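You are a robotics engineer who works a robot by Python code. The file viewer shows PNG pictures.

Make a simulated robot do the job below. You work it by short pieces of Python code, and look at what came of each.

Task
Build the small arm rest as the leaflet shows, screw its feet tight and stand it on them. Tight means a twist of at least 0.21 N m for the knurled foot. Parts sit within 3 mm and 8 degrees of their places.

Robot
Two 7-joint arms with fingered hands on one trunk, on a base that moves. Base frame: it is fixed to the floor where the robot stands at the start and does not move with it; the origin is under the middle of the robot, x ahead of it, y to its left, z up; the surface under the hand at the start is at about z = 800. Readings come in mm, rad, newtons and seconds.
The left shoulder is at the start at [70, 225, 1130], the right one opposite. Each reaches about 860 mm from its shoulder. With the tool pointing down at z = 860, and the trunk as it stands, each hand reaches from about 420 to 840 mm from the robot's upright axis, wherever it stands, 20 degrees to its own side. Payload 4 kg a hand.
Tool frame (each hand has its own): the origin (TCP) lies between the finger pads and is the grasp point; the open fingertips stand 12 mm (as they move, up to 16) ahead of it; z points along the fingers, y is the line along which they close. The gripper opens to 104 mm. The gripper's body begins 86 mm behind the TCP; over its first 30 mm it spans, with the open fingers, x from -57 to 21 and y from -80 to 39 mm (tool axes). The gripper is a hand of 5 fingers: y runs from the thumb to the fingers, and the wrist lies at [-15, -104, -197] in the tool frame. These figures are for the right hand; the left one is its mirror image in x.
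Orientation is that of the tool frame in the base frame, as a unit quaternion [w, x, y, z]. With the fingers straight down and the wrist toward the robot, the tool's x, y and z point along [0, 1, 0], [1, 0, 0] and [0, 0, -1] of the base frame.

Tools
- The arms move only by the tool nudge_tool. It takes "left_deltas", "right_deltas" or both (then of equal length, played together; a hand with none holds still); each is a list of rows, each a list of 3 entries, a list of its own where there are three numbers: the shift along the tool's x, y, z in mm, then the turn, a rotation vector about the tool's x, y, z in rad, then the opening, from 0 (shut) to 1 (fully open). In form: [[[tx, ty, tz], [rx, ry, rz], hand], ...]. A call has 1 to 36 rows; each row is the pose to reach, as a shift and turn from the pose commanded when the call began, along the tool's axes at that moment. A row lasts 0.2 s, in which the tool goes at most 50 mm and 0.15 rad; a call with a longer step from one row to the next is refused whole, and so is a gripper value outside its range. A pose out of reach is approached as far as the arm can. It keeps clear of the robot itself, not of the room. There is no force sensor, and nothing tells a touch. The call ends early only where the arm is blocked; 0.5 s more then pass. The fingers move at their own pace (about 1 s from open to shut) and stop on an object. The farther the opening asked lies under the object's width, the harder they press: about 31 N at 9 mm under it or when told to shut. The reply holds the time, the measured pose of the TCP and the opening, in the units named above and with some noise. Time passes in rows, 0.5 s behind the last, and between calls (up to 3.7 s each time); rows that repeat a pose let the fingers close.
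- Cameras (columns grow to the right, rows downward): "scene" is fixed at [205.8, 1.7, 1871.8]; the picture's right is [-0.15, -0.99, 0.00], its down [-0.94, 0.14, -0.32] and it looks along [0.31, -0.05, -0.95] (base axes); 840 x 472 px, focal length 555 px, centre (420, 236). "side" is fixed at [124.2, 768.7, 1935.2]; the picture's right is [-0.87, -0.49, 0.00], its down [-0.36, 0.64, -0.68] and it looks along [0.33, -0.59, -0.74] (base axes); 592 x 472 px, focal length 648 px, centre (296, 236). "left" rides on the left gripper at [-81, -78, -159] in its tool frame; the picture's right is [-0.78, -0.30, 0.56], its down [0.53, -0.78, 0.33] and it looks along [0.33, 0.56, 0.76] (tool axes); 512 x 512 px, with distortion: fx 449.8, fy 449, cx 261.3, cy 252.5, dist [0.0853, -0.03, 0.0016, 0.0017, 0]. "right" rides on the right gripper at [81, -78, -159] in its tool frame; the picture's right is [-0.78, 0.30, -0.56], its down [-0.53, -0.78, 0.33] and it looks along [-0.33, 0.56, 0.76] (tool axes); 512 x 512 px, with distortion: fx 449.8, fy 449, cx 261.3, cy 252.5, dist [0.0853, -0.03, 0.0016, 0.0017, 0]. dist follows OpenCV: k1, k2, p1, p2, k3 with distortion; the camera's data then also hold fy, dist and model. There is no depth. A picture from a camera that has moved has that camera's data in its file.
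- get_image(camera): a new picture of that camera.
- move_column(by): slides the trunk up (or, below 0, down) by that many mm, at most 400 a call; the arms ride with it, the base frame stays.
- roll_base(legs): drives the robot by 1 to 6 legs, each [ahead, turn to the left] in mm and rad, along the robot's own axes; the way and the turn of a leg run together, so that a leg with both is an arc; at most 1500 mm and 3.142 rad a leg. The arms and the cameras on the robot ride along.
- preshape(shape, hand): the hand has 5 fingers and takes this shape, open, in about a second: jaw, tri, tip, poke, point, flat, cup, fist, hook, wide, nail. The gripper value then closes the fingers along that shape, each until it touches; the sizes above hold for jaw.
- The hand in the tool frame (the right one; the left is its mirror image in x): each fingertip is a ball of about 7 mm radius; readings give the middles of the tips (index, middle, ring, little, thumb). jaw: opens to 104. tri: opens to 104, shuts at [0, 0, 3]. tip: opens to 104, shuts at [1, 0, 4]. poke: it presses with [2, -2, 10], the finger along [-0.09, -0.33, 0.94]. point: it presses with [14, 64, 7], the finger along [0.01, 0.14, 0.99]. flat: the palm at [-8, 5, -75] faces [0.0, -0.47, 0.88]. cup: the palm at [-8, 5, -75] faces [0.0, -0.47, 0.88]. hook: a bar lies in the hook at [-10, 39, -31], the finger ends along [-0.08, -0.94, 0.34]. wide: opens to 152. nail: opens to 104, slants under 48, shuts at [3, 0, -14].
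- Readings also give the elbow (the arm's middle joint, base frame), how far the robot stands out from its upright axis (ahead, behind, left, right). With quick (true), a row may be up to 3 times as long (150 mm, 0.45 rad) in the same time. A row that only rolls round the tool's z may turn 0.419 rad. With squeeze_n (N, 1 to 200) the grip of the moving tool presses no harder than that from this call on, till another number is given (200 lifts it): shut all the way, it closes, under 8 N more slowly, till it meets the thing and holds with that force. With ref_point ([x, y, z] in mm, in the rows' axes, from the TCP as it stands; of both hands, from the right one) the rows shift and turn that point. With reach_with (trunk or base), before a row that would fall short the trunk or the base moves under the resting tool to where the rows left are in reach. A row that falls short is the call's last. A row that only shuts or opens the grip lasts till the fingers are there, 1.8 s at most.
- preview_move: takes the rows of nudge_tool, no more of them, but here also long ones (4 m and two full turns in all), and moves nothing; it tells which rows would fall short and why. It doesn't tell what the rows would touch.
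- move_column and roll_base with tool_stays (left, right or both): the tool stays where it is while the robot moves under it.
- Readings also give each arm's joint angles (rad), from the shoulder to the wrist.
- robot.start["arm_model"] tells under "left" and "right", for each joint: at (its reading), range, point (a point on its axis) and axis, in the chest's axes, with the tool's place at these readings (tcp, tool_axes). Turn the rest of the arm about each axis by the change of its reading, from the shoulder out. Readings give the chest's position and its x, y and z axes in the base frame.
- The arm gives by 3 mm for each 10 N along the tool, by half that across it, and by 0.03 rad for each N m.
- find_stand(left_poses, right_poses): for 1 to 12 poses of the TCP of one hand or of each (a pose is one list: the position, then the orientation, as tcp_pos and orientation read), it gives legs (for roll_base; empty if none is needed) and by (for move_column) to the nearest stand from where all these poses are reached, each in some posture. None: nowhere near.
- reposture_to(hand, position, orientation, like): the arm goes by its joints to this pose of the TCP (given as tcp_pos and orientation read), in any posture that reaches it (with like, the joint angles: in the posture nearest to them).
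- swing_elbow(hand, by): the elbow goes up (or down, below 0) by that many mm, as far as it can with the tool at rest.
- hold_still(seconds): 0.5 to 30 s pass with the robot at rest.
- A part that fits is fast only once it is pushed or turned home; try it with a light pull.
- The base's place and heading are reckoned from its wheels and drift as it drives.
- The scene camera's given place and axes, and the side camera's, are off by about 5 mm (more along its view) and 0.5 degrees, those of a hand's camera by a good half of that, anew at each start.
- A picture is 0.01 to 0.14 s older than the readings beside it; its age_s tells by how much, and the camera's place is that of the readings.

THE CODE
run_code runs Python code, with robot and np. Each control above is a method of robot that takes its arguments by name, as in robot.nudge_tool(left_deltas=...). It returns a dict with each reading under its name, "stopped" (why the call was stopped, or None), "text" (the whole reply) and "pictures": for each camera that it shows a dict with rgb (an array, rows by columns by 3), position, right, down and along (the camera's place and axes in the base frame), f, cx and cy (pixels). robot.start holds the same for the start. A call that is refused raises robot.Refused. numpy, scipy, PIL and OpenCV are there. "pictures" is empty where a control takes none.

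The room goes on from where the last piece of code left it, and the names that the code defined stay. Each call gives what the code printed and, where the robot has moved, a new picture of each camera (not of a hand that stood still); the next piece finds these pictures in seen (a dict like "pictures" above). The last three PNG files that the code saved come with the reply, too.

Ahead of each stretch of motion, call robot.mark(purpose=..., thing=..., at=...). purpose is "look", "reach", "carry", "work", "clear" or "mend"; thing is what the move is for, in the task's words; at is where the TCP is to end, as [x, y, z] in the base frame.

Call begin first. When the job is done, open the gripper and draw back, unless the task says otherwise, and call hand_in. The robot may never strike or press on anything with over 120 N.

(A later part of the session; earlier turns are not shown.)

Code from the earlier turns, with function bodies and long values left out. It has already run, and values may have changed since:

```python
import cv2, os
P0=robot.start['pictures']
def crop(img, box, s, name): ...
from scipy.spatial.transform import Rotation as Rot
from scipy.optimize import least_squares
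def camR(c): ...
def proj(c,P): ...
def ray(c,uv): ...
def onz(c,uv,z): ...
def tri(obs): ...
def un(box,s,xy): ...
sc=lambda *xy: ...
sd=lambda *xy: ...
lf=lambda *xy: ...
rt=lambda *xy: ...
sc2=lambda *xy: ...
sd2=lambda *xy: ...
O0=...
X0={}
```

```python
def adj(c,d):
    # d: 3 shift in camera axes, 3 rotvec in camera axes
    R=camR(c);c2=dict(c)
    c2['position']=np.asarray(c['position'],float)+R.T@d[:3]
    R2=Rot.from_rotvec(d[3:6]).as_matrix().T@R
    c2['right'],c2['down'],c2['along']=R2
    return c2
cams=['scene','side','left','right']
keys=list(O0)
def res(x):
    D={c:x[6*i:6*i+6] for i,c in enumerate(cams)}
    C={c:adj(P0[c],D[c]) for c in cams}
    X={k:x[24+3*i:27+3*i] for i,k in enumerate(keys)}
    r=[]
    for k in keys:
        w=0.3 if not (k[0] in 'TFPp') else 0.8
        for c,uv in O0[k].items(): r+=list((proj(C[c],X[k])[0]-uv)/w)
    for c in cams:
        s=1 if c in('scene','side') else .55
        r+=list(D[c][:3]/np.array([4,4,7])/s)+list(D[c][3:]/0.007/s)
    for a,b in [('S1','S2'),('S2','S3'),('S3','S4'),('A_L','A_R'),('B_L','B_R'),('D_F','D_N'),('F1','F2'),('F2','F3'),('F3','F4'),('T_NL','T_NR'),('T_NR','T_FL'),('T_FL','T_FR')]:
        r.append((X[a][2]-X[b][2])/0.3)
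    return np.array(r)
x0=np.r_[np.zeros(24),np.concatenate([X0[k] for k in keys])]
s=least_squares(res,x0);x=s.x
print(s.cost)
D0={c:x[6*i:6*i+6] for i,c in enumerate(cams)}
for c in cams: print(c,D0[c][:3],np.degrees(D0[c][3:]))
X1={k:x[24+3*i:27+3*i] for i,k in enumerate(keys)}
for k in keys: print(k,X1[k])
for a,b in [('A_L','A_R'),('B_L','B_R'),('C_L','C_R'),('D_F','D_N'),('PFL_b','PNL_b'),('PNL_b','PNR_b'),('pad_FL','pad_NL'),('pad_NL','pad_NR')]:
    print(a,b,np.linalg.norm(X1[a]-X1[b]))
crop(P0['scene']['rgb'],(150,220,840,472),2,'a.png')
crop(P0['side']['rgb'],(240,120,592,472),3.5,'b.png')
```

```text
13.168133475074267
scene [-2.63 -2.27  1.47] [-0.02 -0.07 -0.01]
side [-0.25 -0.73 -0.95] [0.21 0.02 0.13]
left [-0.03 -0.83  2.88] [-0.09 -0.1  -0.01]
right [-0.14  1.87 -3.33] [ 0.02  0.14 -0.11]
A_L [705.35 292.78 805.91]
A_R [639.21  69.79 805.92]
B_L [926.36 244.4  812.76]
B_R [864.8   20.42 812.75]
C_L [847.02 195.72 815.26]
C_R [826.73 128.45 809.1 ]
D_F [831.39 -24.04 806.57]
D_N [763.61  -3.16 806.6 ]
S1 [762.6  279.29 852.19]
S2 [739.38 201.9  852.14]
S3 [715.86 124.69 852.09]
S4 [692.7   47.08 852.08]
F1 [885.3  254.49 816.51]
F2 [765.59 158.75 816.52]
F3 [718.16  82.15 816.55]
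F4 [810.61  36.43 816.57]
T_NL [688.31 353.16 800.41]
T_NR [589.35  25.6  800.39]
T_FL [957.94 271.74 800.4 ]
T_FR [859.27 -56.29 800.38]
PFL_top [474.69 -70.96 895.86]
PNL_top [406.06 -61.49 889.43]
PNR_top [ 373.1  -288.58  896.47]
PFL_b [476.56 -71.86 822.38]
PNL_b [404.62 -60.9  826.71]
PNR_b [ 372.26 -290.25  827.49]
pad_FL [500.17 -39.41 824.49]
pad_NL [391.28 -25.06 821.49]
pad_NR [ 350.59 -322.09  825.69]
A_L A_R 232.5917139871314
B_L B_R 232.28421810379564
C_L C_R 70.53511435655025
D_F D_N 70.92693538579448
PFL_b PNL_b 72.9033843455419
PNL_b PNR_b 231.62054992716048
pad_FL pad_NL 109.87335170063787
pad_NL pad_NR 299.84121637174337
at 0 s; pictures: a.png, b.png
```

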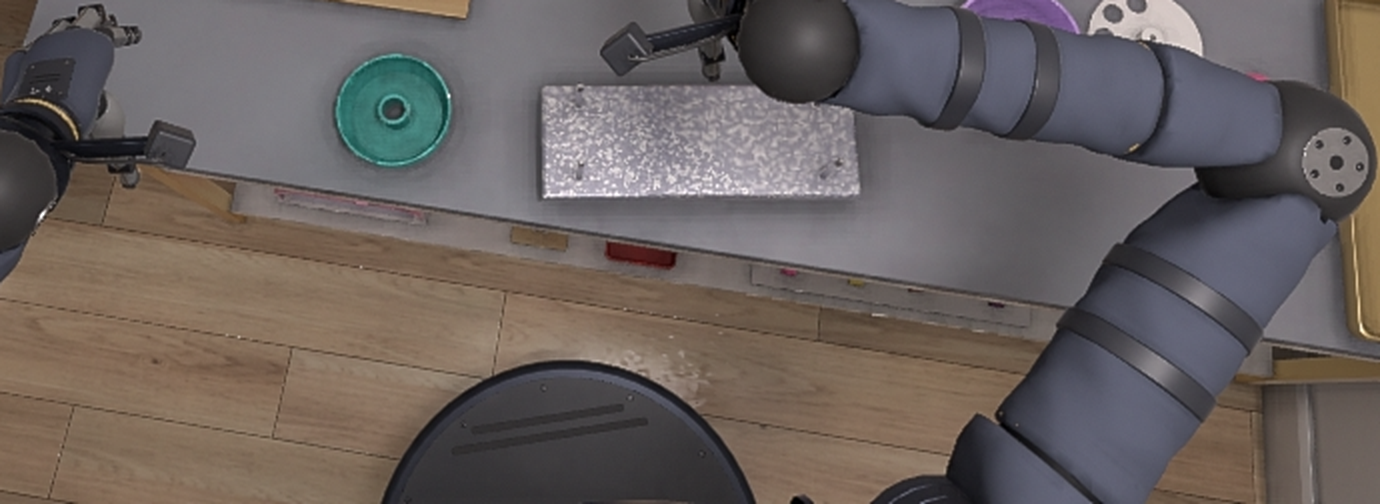

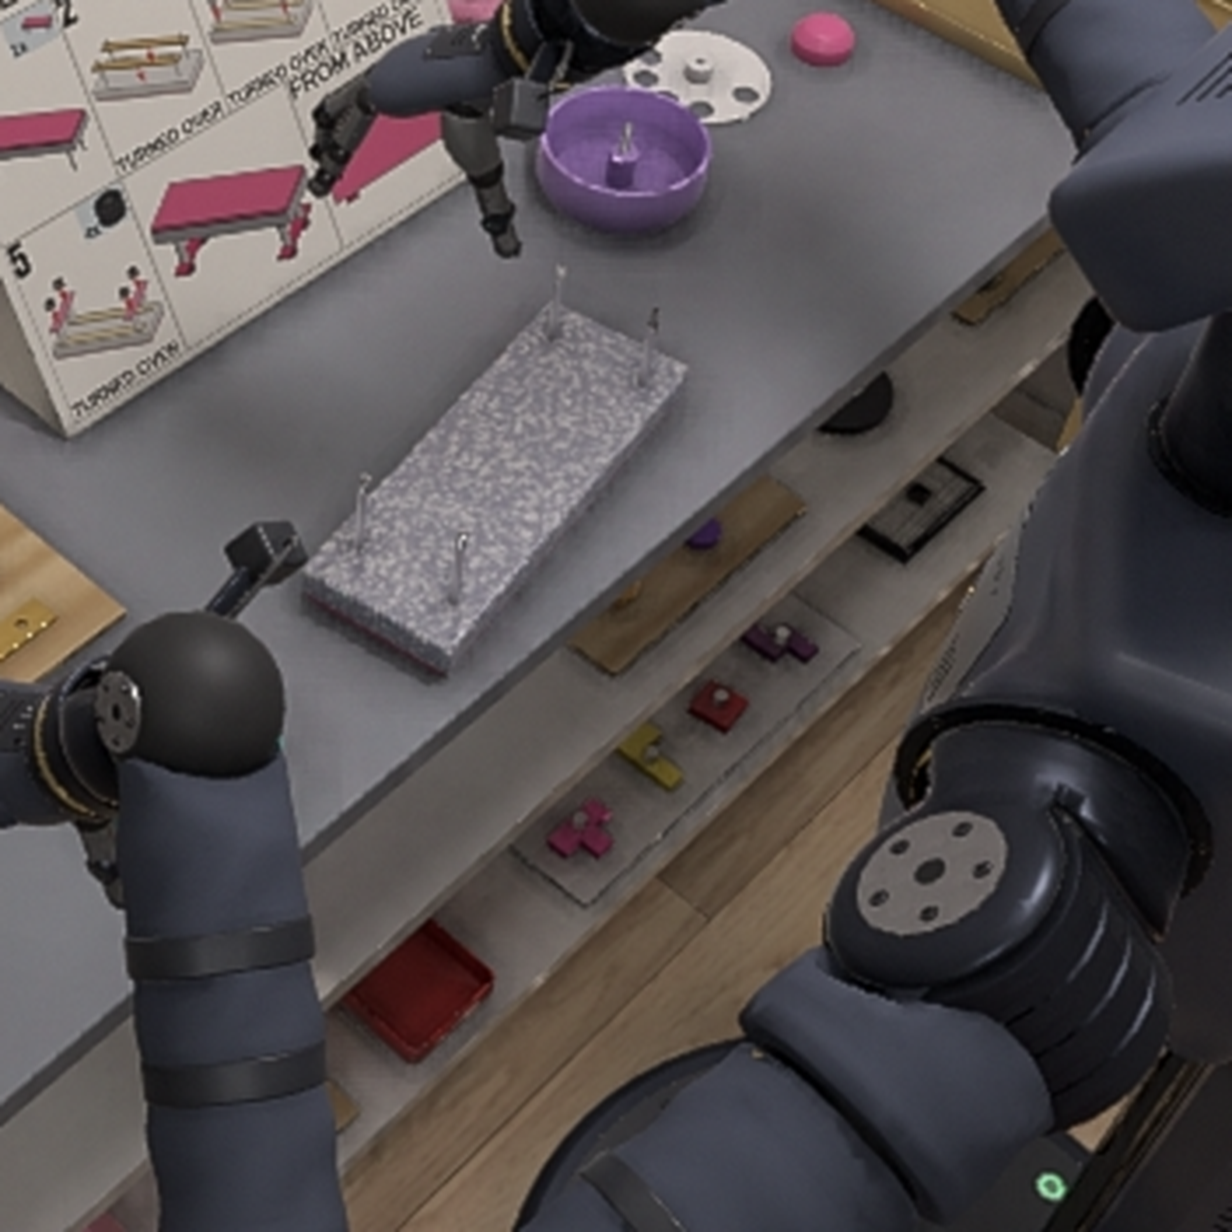

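```python
CS=adj(P0['scene'],D0['scene']);CD=adj(P0['side'],D0['side'])
a=lambda *xy:un((150,220),2,xy); b=lambda *xy:un((240,120),3.5,xy)
for uv in [a(230,180),a(700,247),a(1370,355)]: print('edge',onz(CS,uv,797))
for uv in [b(0,1108),b(310,848),b(1045,212)]: print('edge',onz(CD,uv,797))
for z in (150,200,250,300,350):
    print(z,'shelf',onz(CS,a(235,212),z),onz(CS,a(1040,333),z),onz(CD,b(345,1175),z),onz(CD,b(975,570),z))
print('bowl',onz(CS,a(393,110),835),onz(CS,a(335,110),835))
print('purple',tri([(CS,(660,237)),(CD,b(625,145))]))
print('leaflet',tri([(CS,un((420,25),5,(122,42))),(CD,un((200,45),6,(55,483)))]),tri([(CS,un((420,25),5,(1345,227))),(CD,un((200,45),6,(880,60)))]),tri([(CS,un((420,25),5,(38,747))),(CD,un((200,45),6,(357,1198)))]), onz(CS,un((420,25),5,(1043,912)),797))
AM=robot.start['arm_model']
def fk(h,q):
    m=AM[h];R=np.eye(3);t=np.zeros(3);pts=[]
    for i in range(7):
        p=np.array(m['point'][i]);ax=np.array(m['axis'][i]);ax=ax/np.linalg.norm(ax)
        pts.append(R@p+t)
        Ri=Rot.from_rotvec(ax*(q[i]-m['at'][i])).as_matrix()
        t=R@(p-Ri@p)+t;R=R@Ri
    return R@np.array(m['tcp'])+t,R@np.array(m['tool_axes']).T,pts
def ik(h,p,R,q0=None,n=1,margin=0.05):
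    m=AM[h];lo=np.array(m['range'])[:,0]+margin;hi=np.array(m['range'])[:,1]-margin
    best=None;rng=np.random.default_rng(0)
    for k in range(n):
        qs=np.clip(np.array(q0 if q0 is not None else m['at']),lo+1e-3,hi-1e-3) if k==0 else rng.uniform(lo,hi)
        def r(q):
            a,B,_=fk(h,q);return np.r_[a-p,200*Rot.from_matrix(B@R.T).as_rotvec(),0.3*(q-qs)]
        s=least_squares(r,qs,bounds=(lo,hi),max_nfev=60)
        e=np.linalg.norm(s.fun[:6])
        if best is None or e<best[0]-0.1: best=(e,s.x)
        if e<0.3:break
    return best
def Rdown(yaw,pitch=0,roll=0):
    # yaw: direction of tool y in the base frame
    y=np.array([np.cos(yaw),np.sin(yaw),0]);z=np.array([0,0,-1.]);x=np.cross(y,z)
    return np.c_[x,y,z]@Rot.from_euler('XY',[pitch,roll]).as_matrix()
print(Rdown(0)); print(fk('left',robot.start['left_joint angles'])[:2])
```

```text
edge [457.95 274.51 797.  ]
edge [ 327.58 -167.15  797.  ]
edge [ 139.58 -763.62  797.  ]
edge [481.78 343.65 797.  ]
edge [410.47 121.52 797.  ]
edge [ 182.18 -628.28  797.  ]
150 shelf [556.71 432.7  150.  ] [ 199.84 -749.5   150.  ] [407.38  14.37 150.  ] [ 136.   -857.34  150.  ]
200 shelf [546.61 420.25 200.  ] [ 200.1  -727.61  200.  ] [399.46  35.49 200.  ] [ 135.67 -811.82  200.  ]
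250 shelf [536.5  407.79 250.  ] [ 200.36 -705.72  250.  ] [391.53  56.61 250.  ] [ 135.35 -766.3   250.  ]
300 shelf [526.39 395.33 300.  ] [ 200.62 -683.83  300.  ] [383.61  77.73 300.  ] [ 135.02 -720.79  300.  ]
350 shelf [516.28 382.88 350.  ] [ 200.87 -661.95  350.  ] [375.69  98.85 350.  ] [ 134.69 -675.27  350.  ]
bowl [494.43 105.98 835.  ] [502.54 161.14 835.  ]
purple (array([ 479.03, -516.21,  825.36]), [array([0.6, 2.3]), array([-1.6, -0.8])])
leaflet (array([ 841.6 , -130.99, 1062.57]), [array([-0.1, -0.7]), array([0.4, 0.4])]) (array([ 705.37, -531.99, 1061.53]), [array([-0. , -0.1]), array([0.1, 0.1])]) (array([697.69, -82.73, 799.9 ]), [array([-0. , -0.2]), array([0.2, 0.1])]) [ 563.59 -484.23  797.  ]
[[ 0.  1.  0.]
 [ 1.  0.  0.]
 [ 0.  0. -1.]]
(array([ 483.26,  300.99, -121.83]), array([[ 0.,  1.,  0.],
       [ 1., -0., -0.],
       [-0.,  0., -1.]]))
at 0 s; pictures: none, as the robot has not moved
```

```python
U=np.array([0.293,0.956]);V=np.array([0.956,-0.293])
d2r=np.radians
poses={'A':((672,181,815),-16.5),'B':((895.6,132,815),-15.4),'C':((837,162,815),-17),'D':((797.5,-13.6,815),-107),
'S1':((762,279,840),-20),'S4':((693,47,840),-30),'F1':((885,254,812),-10),'F4':((810,36,812),-25),
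'near':((388.5,-175.5,910),-8),'far':((459,-185.5,910),-8),'cl':((440,-66,905),-98),'cr':((408,-295,905),-98),'NR':((372,-290,945),-60),'NL':((405,-61,945),-60)}
def evalstand(u,v,hd,cz,h='left',poses=poses,verbose=False):
    b=u*U+v*V;Rb=Rot.from_euler('z',d2r(hd)).as_matrix();out={}
    for k,(p,yaw) in poses.items():
        pl=Rb.T@(np.array(p)-np.r_[b,cz]);Rl=Rb.T@Rdown(d2r(yaw))
        w=pl+Rl@np.array([15 if h=='left' else -15,-104,-197]);sh=np.array([70,225 if h=='left' else -225,0])
        out[k]=(w,np.linalg.norm(w-sh))
    return b,out
for st in [(100,0,-45,1130),(120,20,-45,1130),(120,20,-40,1130),(150,30,-35,1130),(150,30,-45,1130),(150,30,-45,1170),(170,20,-50,1130),(120,30,-35,1130)]:
    b,o=evalstand(*st);print(st,b,{k:int(v[1]) for k,v in o.items()})
    print('    ',{k:o[k][0].round().tolist() for k in ['near','far','cl','cr','NR','NL']})
```

```text
(100, 0, -45, 1130) [29.3 95.6] {'A': 359, 'B': 574, 'C': 517, 'D': 628, 'S1': 458, 'S4': 395, 'F1': 566, 'F4': 511, 'near': 355, 'far': 381, 'cl': 288, 'cr': 447, 'NR': 409, 'NL': 212}
     {'near': [354.0, 12.0, -23.0], 'far': [411.0, 54.0, -23.0], 'cl': [354.0, 268.0, -28.0], 'cr': [493.0, 84.0, -28.0], 'NR': [418.0, 11.0, 12.0], 'NL': [280.0, 196.0, 12.0]}
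(120, 20, -45, 1130) [ 54.28 108.86] {'A': 335, 'B': 551, 'C': 493, 'D': 606, 'S1': 431, 'S4': 375, 'F1': 540, 'F4': 491, 'near': 366, 'far': 387, 'cl': 277, 'cr': 448, 'NR': 417, 'NL': 209}
     {'near': [345.0, -15.0, -23.0], 'far': [402.0, 27.0, -23.0], 'cl': [346.0, 241.0, -28.0], 'cr': [485.0, 57.0, -28.0], 'NR': [410.0, -16.0, 12.0], 'NL': [272.0, 169.0, 12.0]}
(120, 20, -40, 1130) [ 54.28 108.86] {'A': 345, 'B': 562, 'C': 504, 'D': 621, 'S1': 437, 'S4': 390, 'F1': 548, 'F4': 505, 'near': 384, 'far': 407, 'cl': 297, 'cr': 469, 'NR': 436, 'NL': 229}
     {'near': [343.0, -45.0, -23.0], 'far': [403.0, -8.0, -23.0], 'cl': [365.0, 210.0, -28.0], 'cr': [488.0, 14.0, -28.0], 'NR': [407.0, -52.0, 12.0], 'NL': [285.0, 145.0, 12.0]}
(150, 30, -35, 1130) [ 72.63 134.61] {'A': 342, 'B': 562, 'C': 502, 'D': 626, 'S1': 423, 'S4': 399, 'F1': 539, 'F4': 513, 'near': 426, 'far': 446, 'cl': 323, 'cr': 506, 'NR': 477, 'NL': 265}
     {'near': [337.0, -107.0, -23.0], 'far': [401.0, -74.0, -23.0], 'cl': [382.0, 146.0, -28.0], 'cr': [487.0, -60.0, -28.0], 'NR': [401.0, -119.0, 12.0], 'NL': [297.0, 88.0, 12.0]}
(150, 30, -45, 1130) [ 72.63 134.61] {'A': 318, 'B': 535, 'C': 477, 'D': 595, 'S1': 407, 'S4': 366, 'F1': 520, 'F4': 481, 'near': 391, 'far': 408, 'cl': 282, 'cr': 466, 'NR': 439, 'NL': 224}
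     {'near': [351.0, -47.0, -23.0], 'far': [407.0, -4.0, -23.0], 'cl': [351.0, 210.0, -28.0], 'cr': [490.0, 25.0, -28.0], 'NR': [415.0, -47.0, 12.0], 'NL': [277.0, 138.0, 12.0]}
(150, 30, -45, 1170) [ 72.63 134.61] {'A': 335, 'B': 546, 'C': 488, 'D': 605, 'S1': 418, 'S4': 378, 'F1': 530, 'F4': 492, 'near': 395, 'far': 412, 'cl': 289, 'cr': 470, 'NR': 440, 'NL': 226}
     {'near': [351.0, -47.0, -63.0], 'far': [407.0, -4.0, -63.0], 'cl': [351.0, 210.0, -68.0], 'cr': [490.0, 25.0, -68.0], 'NR': [415.0, -47.0, -28.0], 'NL': [277.0, 138.0, -28.0]}
(170, 20, -50, 1130) [ 68.93 156.66] {'A': 314, 'B': 531, 'C': 472, 'D': 592, 'S1': 402, 'S4': 363, 'F1': 514, 'F4': 477, 'near': 394, 'far': 410, 'cl': 282, 'cr': 467, 'NR': 442, 'NL': 225}
     {'near': [373.0, -27.0, -23.0], 'far': [426.0, 20.0, -23.0], 'cl': [351.0, 228.0, -28.0], 'cr': [505.0, 57.0, -28.0], 'NR': [437.0, -22.0, 12.0], 'NL': [283.0, 150.0, 12.0]}
(120, 30, -35, 1130) [ 63.84 105.93] {'A': 347, 'B': 566, 'C': 507, 'D': 626, 'S1': 436, 'S4': 396, 'F1': 549, 'F4': 511, 'near': 398, 'far': 420, 'cl': 308, 'cr': 482, 'NR': 450, 'NL': 243}
     {'near': [328.0, -78.0, -23.0], 'far': [391.0, -46.0, -23.0], 'cl': [373.0, 174.0, -28.0], 'cr': [478.0, -32.0, -28.0], 'NR': [392.0, -90.0, 12.0], 'NL': [287.0, 116.0, 12.0]}
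at 0 s; pictures: none, as the robot has not moved
```

```python
def rodr(a,th):
    K=np.array([[0,-a[2],a[1]],[a[2],0,-a[0]],[-a[1],a[0],0]]);return np.eye(3)+np.sin(th)*K+(1-np.cos(th))*K@K
MOD={}
for h in AM:
    m=AM[h];ax=np.array(m['axis']);ax/=np.linalg.norm(ax,axis=1)[:,None]
    MOD[h]=dict(p=np.array(m['point']),a=ax,q=np.array(m['at']),lo=np.array(m['range'])[:,0],hi=np.array(m['range'])[:,1],t=np.array(m['tcp']),R=np.array(m['tool_axes']).T)
def fkj(h,q):
    m=MOD[h];R=np.eye(3);t=np.zeros(3);P=np.zeros((7,3));A=np.zeros((7,3))
    for i in range(7):
        p=m['p'][i];P[i]=R@p+t;A[i]=R@m['a'][i]
        Ri=rodr(m['a'][i],q[i]-m['q'][i]);t=R@(p-Ri@p)+t;R=R@Ri
    x=R@m['t']+t
    return x,R@m['R'],P,np.r_[np.cross(A,x-P).T,200*A.T]
def logR(R):
    return Rot.from_matrix(R).as_rotvec()
def ik2(h,p,R,q0,it=60,center=0.15):
    m=MOD[h];q=np.array(q0,float);mid=(m['lo']+m['hi'])/2;half=(m['hi']-m['lo'])/2
    for k in range(it):
        x,B,P,J=fkj(h,q);e=np.r_[p-x,200*logR(R@B.T)]
        n=np.linalg.norm(e)
        if n>100:e=e*100/n
        Ji=J.T@np.linalg.inv(J@J.T+25*np.eye(6))
        g=-((q-mid)/half)**7*center*(k<it-5)
        q=np.clip(q+Ji@e+(np.eye(7)-Ji@J)@g,m['lo'],m['hi'])
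    x,B,P,J=fkj(h,q);e=np.linalg.norm(np.r_[p-x,200*logR(R@B.T)])
    return e,q,np.minimum(q-m['lo'],m['hi']-q),P[3]
def chk(st,h,p,R,q0=None):
    u,v,hd,cz=st;b=np.r_[u*U+v*V,cz];Rb=Rot.from_euler('z',d2r(hd)).as_matrix()
    e,q,mg,el=ik2(h,Rb.T@(np.array(p)-b),Rb.T@R,MOD[h]['q'] if q0 is None else q0)
    return e,q,mg,Rb@el+b
for st in [(160,35,-42,1130),(160,35,-42,1200),(180,40,-38,1170)]:
    print(st)
    for k,(p,yaw) in poses.items():
        e,q,mg,el=chk(st,'left',p,Rdown(d2r(yaw)));print('  ',k,round(e,1),q,mg.min().round(2),mg.argmin(),el.round())
    for nm,p in dict(NL=(405,-61,900),FL=(476,-71,900),NR=(372,-290,900),FR=(443,-300,900)).items():
        print('  ',nm,[(y,round(float(chk(st,'left',p,Rdown(d2r(y)))[2].min()),2)) for y in range(40,-240,-30)])
```

```text
(160, 35, -42, 1130)
   A 0.0 [-0.18  1.71 -0.35  2.23  0.59 -0.93  1.57] 0.28 3 [ 521.  490. 1165.]
   B 0.0 [ 0.67  0.97 -0.48  1.28  0.73 -1.11  0.54] 0.9 5 [561. 372. 989.]
   C 0.0 [ 0.39  1.16 -0.4   1.59  0.8  -1.08  0.7 ] 0.92 3 [ 535.  439. 1010.]
   D 0.0 [ 1.03  0.72 -0.73  0.85  1.58 -1.38 -1.23] 0.62 5 [ 590.  264. 1009.]
   S1 0.0 [ 0.24  1.89 -0.83  1.91  0.98 -0.45  1.09] 0.6 3 [ 490.  505. 1220.]
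   S4 0.0 [ 0.52  1.09 -0.6   2.03  0.68 -1.32  0.92] 0.48 3 [546. 413. 997.]
   F1 0.0 [ 0.25  1.19 -0.19  1.39  0.88 -1.01  0.56] 1.0 5 [ 525.  457. 1014.]
   F4 0.0 [ 0.66  0.91 -0.6   1.55  0.66 -1.2   0.68] 0.81 5 [559. 356. 973.]
   near 0.0 [ 1.91 -0.   -1.93  1.88  1.37 -1.63  2.45] 0.38 5 [ 503.   39. 1233.]
   far 0.0 [ 1.82  0.16 -1.9   1.81  1.23 -1.64  2.25] 0.37 5 [ 543.   73. 1204.]
   cl 0.0 [ 0.9   0.81 -0.92  2.31  1.12 -1.34  0.3 ] 0.2 3 [580. 304. 991.]
   cr 0.0 [ 1.19  0.18 -1.16  1.56  1.   -1.26  0.26] 0.58 1 [ 537.   87. 1014.]
   NR 0.0 [ 1.5   0.07 -1.46  1.68  0.89 -1.49  1.27] 0.47 1 [ 531.   45. 1109.]
   NL 0.0 [ 1.58  0.68 -1.53  2.5   0.97 -1.55  1.5 ] 0.02 3 [ 611.  227. 1134.]
   NL [(40, 0.0), (10, 0.13), (-20, 0.14), (-50, 0.03), (-80, 0.05), (-110, 0.18), (-140, 0.38), (-170, 0.54), (-200, 0.42), (-230, 0.0)]
   FL [(40, 0.04), (10, 0.33), (-20, 0.23), (-50, 0.16), (-80, 0.22), (-110, 0.38), (-140, 0.59), (-170, 0.48), (-200, 0.35), (-230, 0.0)]
   NR [(40, 0.0), (10, 0.06), (-20, 0.24), (-50, 0.43), (-80, 0.53), (-110, 0.55), (-140, 0.49), (-170, 0.35), (-200, 0.09), (-230, 0.0)]
   FR [(40, 0.0), (10, 0.16), (-20, 0.35), (-50, 0.5), (-80, 0.58), (-110, 0.58), (-140, 0.5), (-170, 0.3), (-200, 0.0), (-230, 0.0)]
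(160, 35, -42, 1200)
   A 0.0 [-0.19  1.41 -0.38  2.11  0.41 -0.98  1.44] 0.4 3 [ 505.  500. 1139.]
   B 0.0 [ 0.59  0.9  -0.49  1.17  0.68 -0.96  0.53] 1.05 5 [ 551.  360. 1033.]
   C 0.0 [ 0.33  1.07 -0.43  1.48  0.7  -0.95  0.71] 1.03 3 [ 526.  428. 1049.]
   D 0.0 [ 0.97  0.63 -0.71  0.67  1.55 -1.31 -1.39] 0.64 3 [ 580.  242. 1057.]
   S1 0.0 [ 0.31  1.71 -0.98  1.82  0.73 -0.46  1.22] 0.69 3 [ 504.  507. 1231.]
   S4 0.0 [ 0.37  1.01 -0.59  1.94  0.53 -1.19  0.92] 0.57 3 [ 527.  411. 1034.]
   F1 0.0 [ 0.26  1.12 -0.31  1.28  0.83 -0.85  0.57] 1.15 5 [ 522.  444. 1061.]
   F4 0.0 [ 0.57  0.84 -0.59  1.44  0.58 -1.06  0.67] 0.95 5 [ 543.  348. 1015.]
   near 0.0 [ 1.65  0.01 -1.93  1.84  1.13 -1.71  2.46] 0.3 5 [ 517.   31. 1218.]
   far 0.0 [ 1.54  0.18 -1.83  1.77  0.97 -1.72  2.23] 0.29 5 [ 553.   73. 1185.]
   cl 0.0 [ 0.66  0.79 -0.9   2.26  0.94 -1.25  0.2 ] 0.26 3 [ 551.  322. 1016.]
   cr 0.0 [ 1.04  0.17 -1.16  1.52  0.89 -1.17  0.2 ] 0.57 1 [ 521.   99. 1039.]
   NR 0.0 [ 1.26  0.07 -1.42  1.66  0.66 -1.49  1.21] 0.47 1 [ 519.   53. 1102.]
   NL 0.0 [ 1.16  0.68 -1.43  2.48  0.64 -1.62  1.36] 0.04 3 [ 596.  240. 1097.]
   NL [(40, 0.0), (10, 0.09), (-20, 0.2), (-50, 0.1), (-80, 0.11), (-110, 0.24), (-140, 0.43), (-170, 0.58), (-200, 0.46), (-230, 0.0)]
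   FL [(40, 0.0), (10, 0.24), (-20, 0.21), (-50, 0.21), (-80, 0.27), (-110, 0.43), (-140, 0.63), (-170, 0.52), (-200, 0.39), (-230, 0.0)]
   NR [(40, 0.0), (10, 0.07), (-20, 0.25), (-50, 0.42), (-80, 0.52), (-110, 0.55), (-140, 0.48), (-170, 0.33), (-200, 0.02), (-230, 0.0)]
   FR [(40, 0.0), (10, 0.16), (-20, 0.32), (-50, 0.49), (-80, 0.57), (-110, 0.57), (-140, 0.48), (-170, 0.25), (-200, 0.26), (-230, 0.0)]
(180, 40, -38, 1170)
   A 0.0 [ 0.08  1.24 -0.47  2.15  0.48 -1.19  1.24] 0.36 3 [ 497.  522. 1057.]
   B 0.0 [ 0.73  0.81 -0.57  1.2   0.63 -1.06  0.55] 0.94 5 [ 560.  373. 1005.]
   C 0.0 [ 0.5   0.98 -0.51  1.52  0.66 -1.09  0.69] 0.92 5 [ 535.  439. 1010.]
   D 0.0 [ 1.06  0.53 -0.77  0.67  1.53 -1.33 -1.32] 0.64 3 [ 586.  255. 1040.]
   S1 0.0 [ 0.01  1.65 -0.5   1.89  0.84 -0.63  1.08] 0.63 3 [ 501.  544. 1186.]
   S4 0.0 [ 0.58  0.9  -0.73  1.94  0.55 -1.31  0.9 ] 0.58 3 [541. 413. 998.]
   F1 0.0 [ 0.45  1.06 -0.42  1.35  0.76 -0.99  0.6 ] 1.02 5 [ 530.  463. 1026.]
   F4 0.0 [ 0.71  0.74 -0.68  1.44  0.56 -1.15  0.68] 0.85 5 [554. 354. 988.]
   near 0.0 [ 1.73 -0.12 -1.89  1.73  1.22 -1.68  2.39] 0.28 1 [ 503.   50. 1215.]
   far 0.0 [ 1.64  0.03 -1.83  1.66  1.08 -1.68  2.19] 0.33 5 [ 538.   84. 1187.]
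   cl 0.0 [ 0.86  0.66 -1.02  2.2   0.99 -1.31  0.26] 0.31 3 [ 568.  312. 1000.]
   cr 0.0 [ 1.16  0.03 -1.23  1.4   0.97 -1.16  0.2 ] 0.43 1 [ 520.  100. 1043.]
   NR 0.0 [ 1.38 -0.08 -1.46  1.53  0.77 -1.45  1.2 ] 0.32 1 [ 510.   61. 1110.]
   NL 0.0 [ 1.41  0.53 -1.54  2.39  0.8  -1.57  1.45] 0.12 3 [ 606.  233. 1123.]
   NL [(40, 0.0), (10, 0.15), (-20, 0.27), (-50, 0.16), (-80, 0.17), (-110, 0.3), (-140, 0.49), (-170, 0.57), (-200, 0.44), (-230, 0.0)]
   FL [(40, 0.04), (10, 0.3), (-20, 0.31), (-50, 0.28), (-80, 0.32), (-110, 0.48), (-140, 0.65), (-170, 0.51), (-200, 0.37), (-230, 0.0)]
   NR [(40, 0.0), (10, 0.0), (-20, 0.1), (-50, 0.28), (-80, 0.39), (-110, 0.41), (-140, 0.33), (-170, 0.14), (-200, 0.0), (-230, 0.0)]
   FR [(40, 0.0), (10, 0.0), (-20, 0.19), (-50, 0.35), (-80, 0.44), (-110, 0.43), (-140, 0.31), (-170, 0.0), (-200, 0.0), (-230, 0.0)]
at 0 s; pictures: none, as the robot has not moved
```

```python
b=160*U+35*V;th=np.arctan2(b[1],b[0]);print(b,th)
robot.mark(purpose="reach",thing="long strip",at=[672,181,815])
r=robot.roll_base(legs=[[0,float(th)],[float(np.linalg.norm(b)),0],[0,float(d2r(-42)-th)]])
print(r['text'])
```

```text
[ 80.34 142.7 ] 1.058042636240215
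time_s: 8.7
left_tcp_pos: [641.2, 48.4, 1008.3]
left_orientation: [0.0, 0.911, 0.412, 0.0]
left_grip_width: 103.8
left_shape: jaw
left_fingertips: [[-5.8, 57.7, 2.9], [11.5, 59.4, 4.2], [27.8, 60.2, 0.2], [43.3, 56.7, -18.5], [0.6, -59.0, 2.2]]
left_joint angles: [0.841, 1.059, -0.405, 2.185, 1.059, -1.719, 0.73]
left_elbow: [571.0, 383.0, 1029.4]
right_tcp_pos: [344.1, -308.8, 1031.7]
right_orientation: [0.0, 0.912, 0.411, 0.0]
right_grip_width: 103.6
right_shape: jaw
right_fingertips: [[5.3, 58.0, 2.5], [-10.6, 58.4, 4.2], [-27.6, 59.6, -0.5], [-42.9, 57.3, -18.7], [0.3, -58.9, 1.8]]
right_joint angles: [1.845, 0.881, -1.543, 2.15, 1.23, -1.485, 1.281]
right_elbow: [-15.7, -396.7, 1192.0]
trunk travel left (down, up): [-625.0, 315.0]
robot x, y, heading: [78.2, 141.6, -0.723]
stands out: [572.0, 270.0, 590.0, 532.0]
chest position: [80.0, 142.1, 1129.5]
chest axes: [[0.7495, -0.662, 0.0], [0.662, 0.7495, 0.0001], [0.0, -0.0001, 1.0]]
at 9 s; pictures: scene, right, left, side
```

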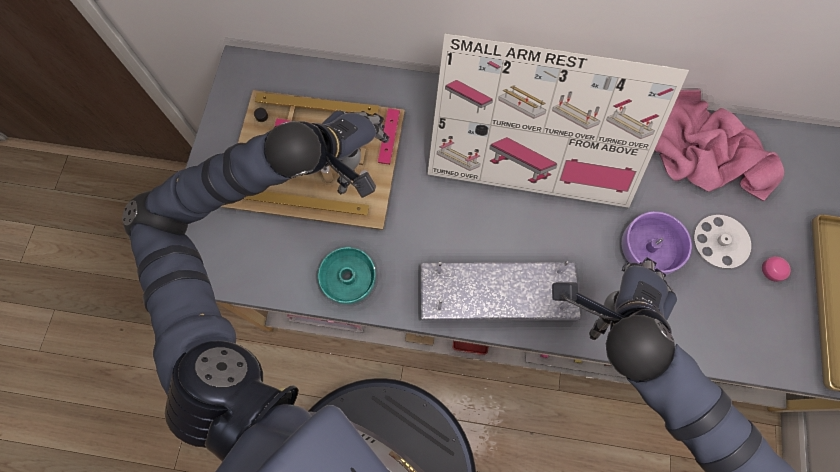

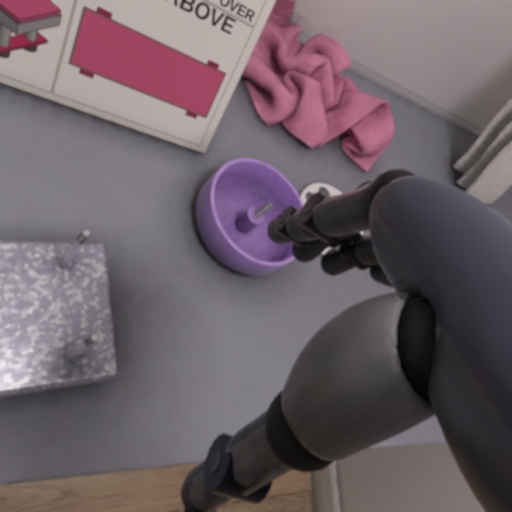

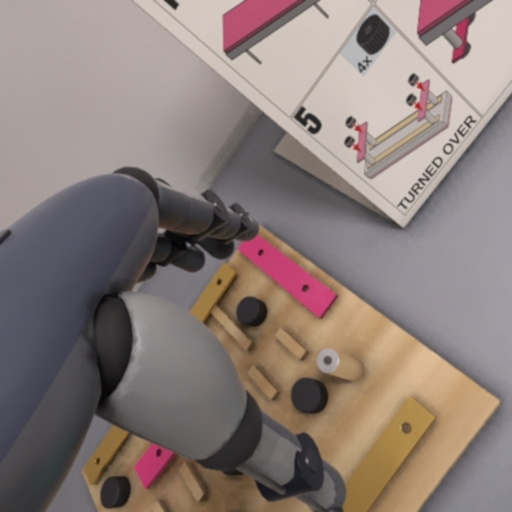

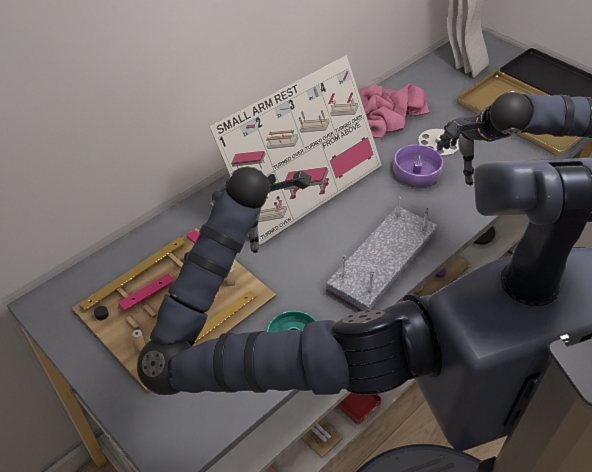

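```python
def q2R(q): return Rot.from_quat([q[1],q[2],q[3],q[0]]).as_matrix()
rs=[robot.get_image(camera='left') for i in range(6)]
print(rs[0].keys()); print(rs[0]['text'][:300])
for r in rs:
    c=r['pictures']['left'];print(r.get('time_s'),r.get('left_tcp_pos'),r.get('left_orientation'),c['position'],np.array2string(c['right'],precision=5),np.array2string(c['along'],precision=5))
ims=np.array([r['pictures']['left']['rgb'] for r in rs],float)
print(ims.std(0).mean())
print(os.listdir('pics')[:20])
crop(ims.mean(0),(180,210,512,512),4,'a.png')
crop(seen['right']['rgb'],(0,200,160,420),6,'b.png')
```

```text
dict_keys(['stopped', 'text', 'taken', 'pictures'])
taken
None None None [ 528.    39.  1166.7] [-0.7358 -0.3859 -0.5565] [ 0.6371 -0.1161 -0.7619]
None None None [ 528.    39.  1166.7] [-0.7358 -0.3859 -0.5565] [ 0.6371 -0.1161 -0.7619]
None None None [ 528.    39.  1166.7] [-0.7358 -0.3859 -0.5565] [ 0.6371 -0.1161 -0.7619]
None None None [ 528.    39.  1166.7] [-0.7358 -0.3859 -0.5565] [ 0.6371 -0.1161 -0.7619]
None None None [ 528.    39.  1166.7] [-0.7358 -0.3859 -0.5565] [ 0.6371 -0.1161 -0.7619]
None None None [ 528.    39.  1166.7] [-0.7358 -0.3859 -0.5565] [ 0.6371 -0.1161 -0.7619]
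4.299650238972526
['001_scene.png', '007_left.json', '001_right.png', '000_scene.png', '003_side.png', '000_left.json', '003_right.png', '001_right.json', '000_left.png', '003_left.json', '008_left.png', '006_left.json', '000_scene.json', '004_left.json', '004_left.png', '001_side.png', '001_side.json', '003_side.json', '006_left.png', '008_left.json']
at 9 s; pictures: a.png, b.png
```

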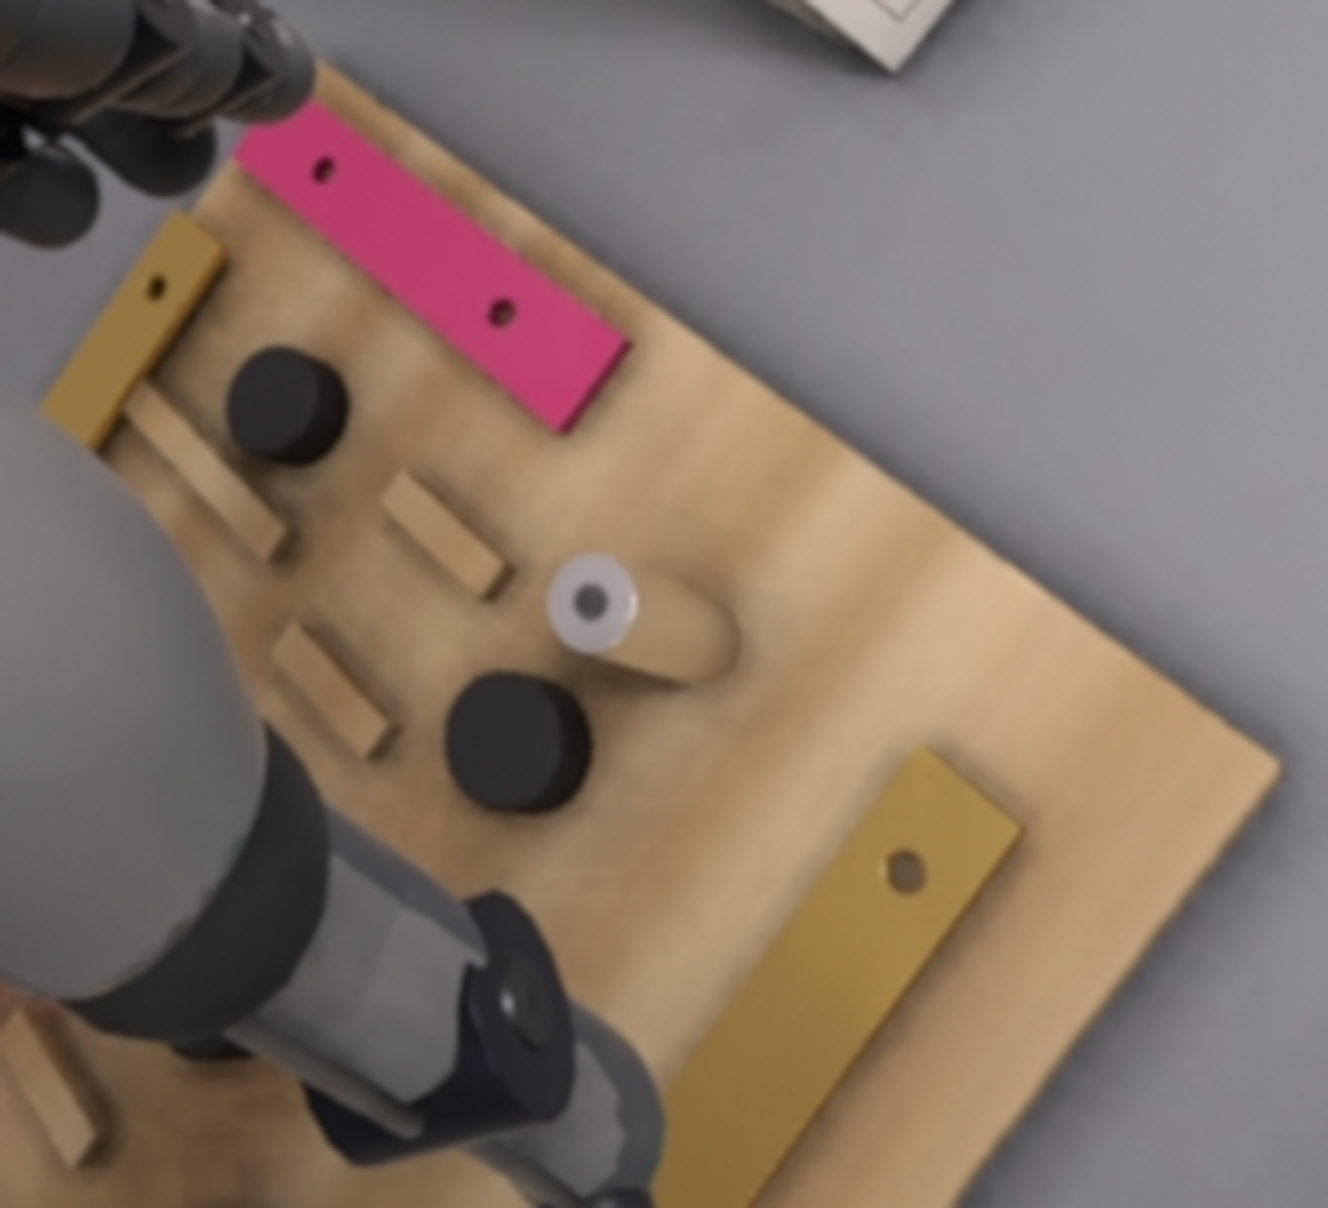

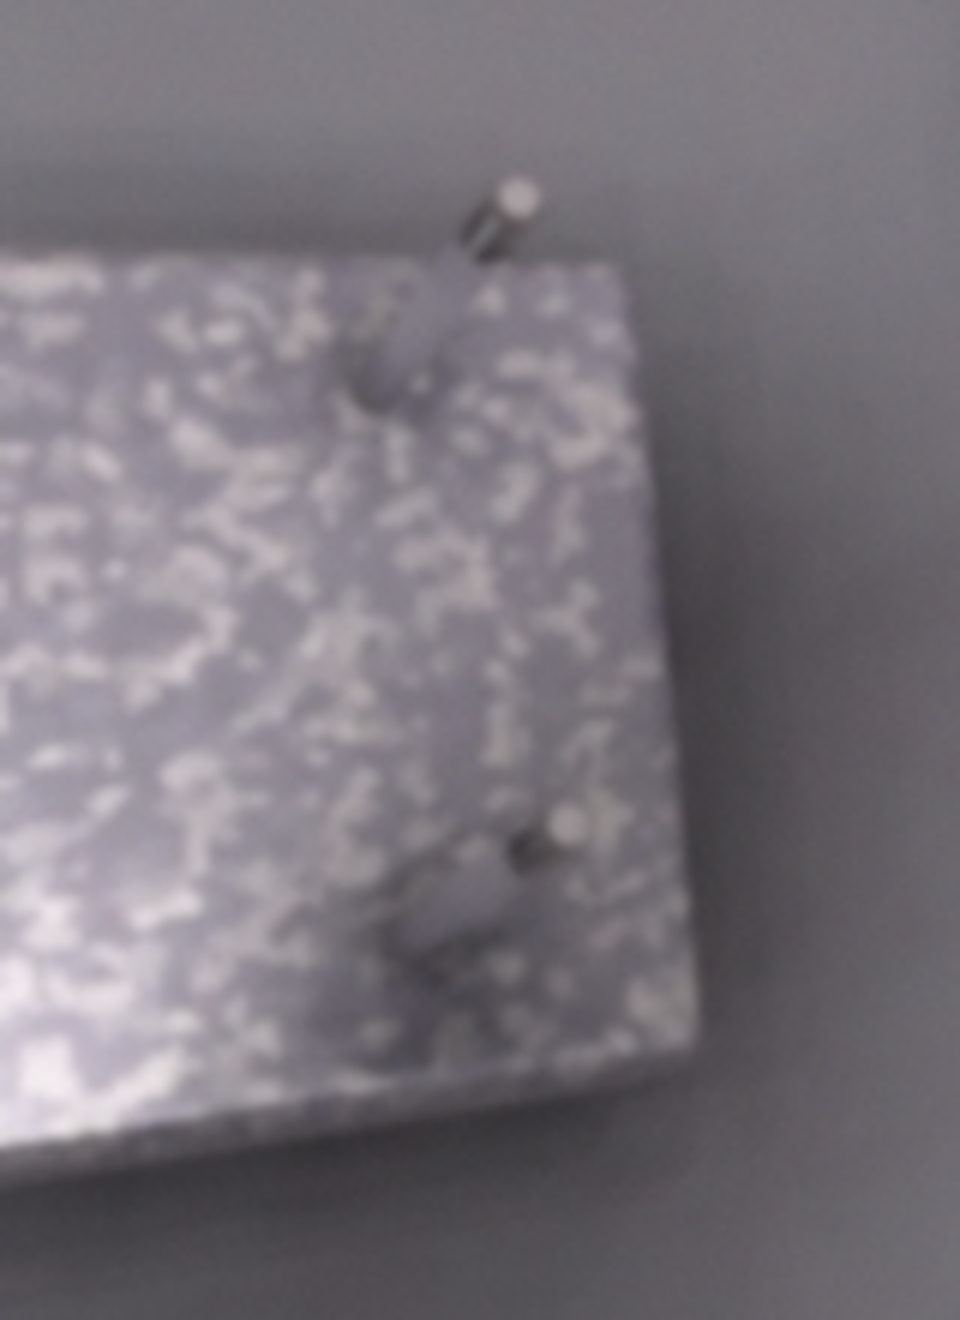

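```python
VIEWS={};OBS={}
def grab(cam,n=4):
    rs=[robot.get_image(camera=cam)['pictures'][cam] for i in range(n)]
    c=dict(rs[-1]);a=np.array([r['rgb'] for r in rs],float)
    c['rgb']=a.mean(0);c['cam']=cam;return c
def addview(name,c,epoch=1):
    c=dict(c);c['epoch']=epoch;VIEWS[name]=c;OBS.setdefault(name,{});return c
for cname in cams:
    c=dict(P0[cname]);c['cam']=cname;addview(cname+'0',c,0)
for k,v in O0.items():
    w=0.3 if not (k[0] in 'TFPp') else 0.9
    if k.startswith('P'): w=1.5
    for cname,uv in v.items(): OBS[cname+'0'][k]=(np.array(uv),w)
c=dict(rs[-1]['pictures']['left']);c['rgb']=ims.mean(0);c['cam']='left';addview('L1',c)
addview('R1',grab('right'));addview('scene1',grab('scene'),0);addview('side1',grab('side'),0)
def ob(view,box,s,w=0.3,**kw):
    for k,xy in kw.items(): OBS[view][k]=(un(box,s,xy),w)
ob('L1',(180,210),4,D_F=(323,169),D_N=(501,313),B_R=(156,288),A_R=(905,871),S4=(591,602))
ob('L1',(180,210),4,0.8,F4=(273,405),F3=(503,741),T_NR=(1283,766))
ob('R1',(0,200),6,0.3,PFR_top=(518,197),PNR_top=(568,825))
ob('R1',(0,200),6,0.8,pad_NR=(702,1043),pad_FR=(622,262))
crop(VIEWS['scene1']['rgb'],(410,245,590,335),8,'a.png')
crop(VIEWS['side1']['rgb'],(320,190,450,320),10,'b.png')
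crop(VIEWS['L1']['rgb'],(60,400,220,512),6,'c.png')
```

```text
at 9 s; pictures: a.png, b.png, c.png
```

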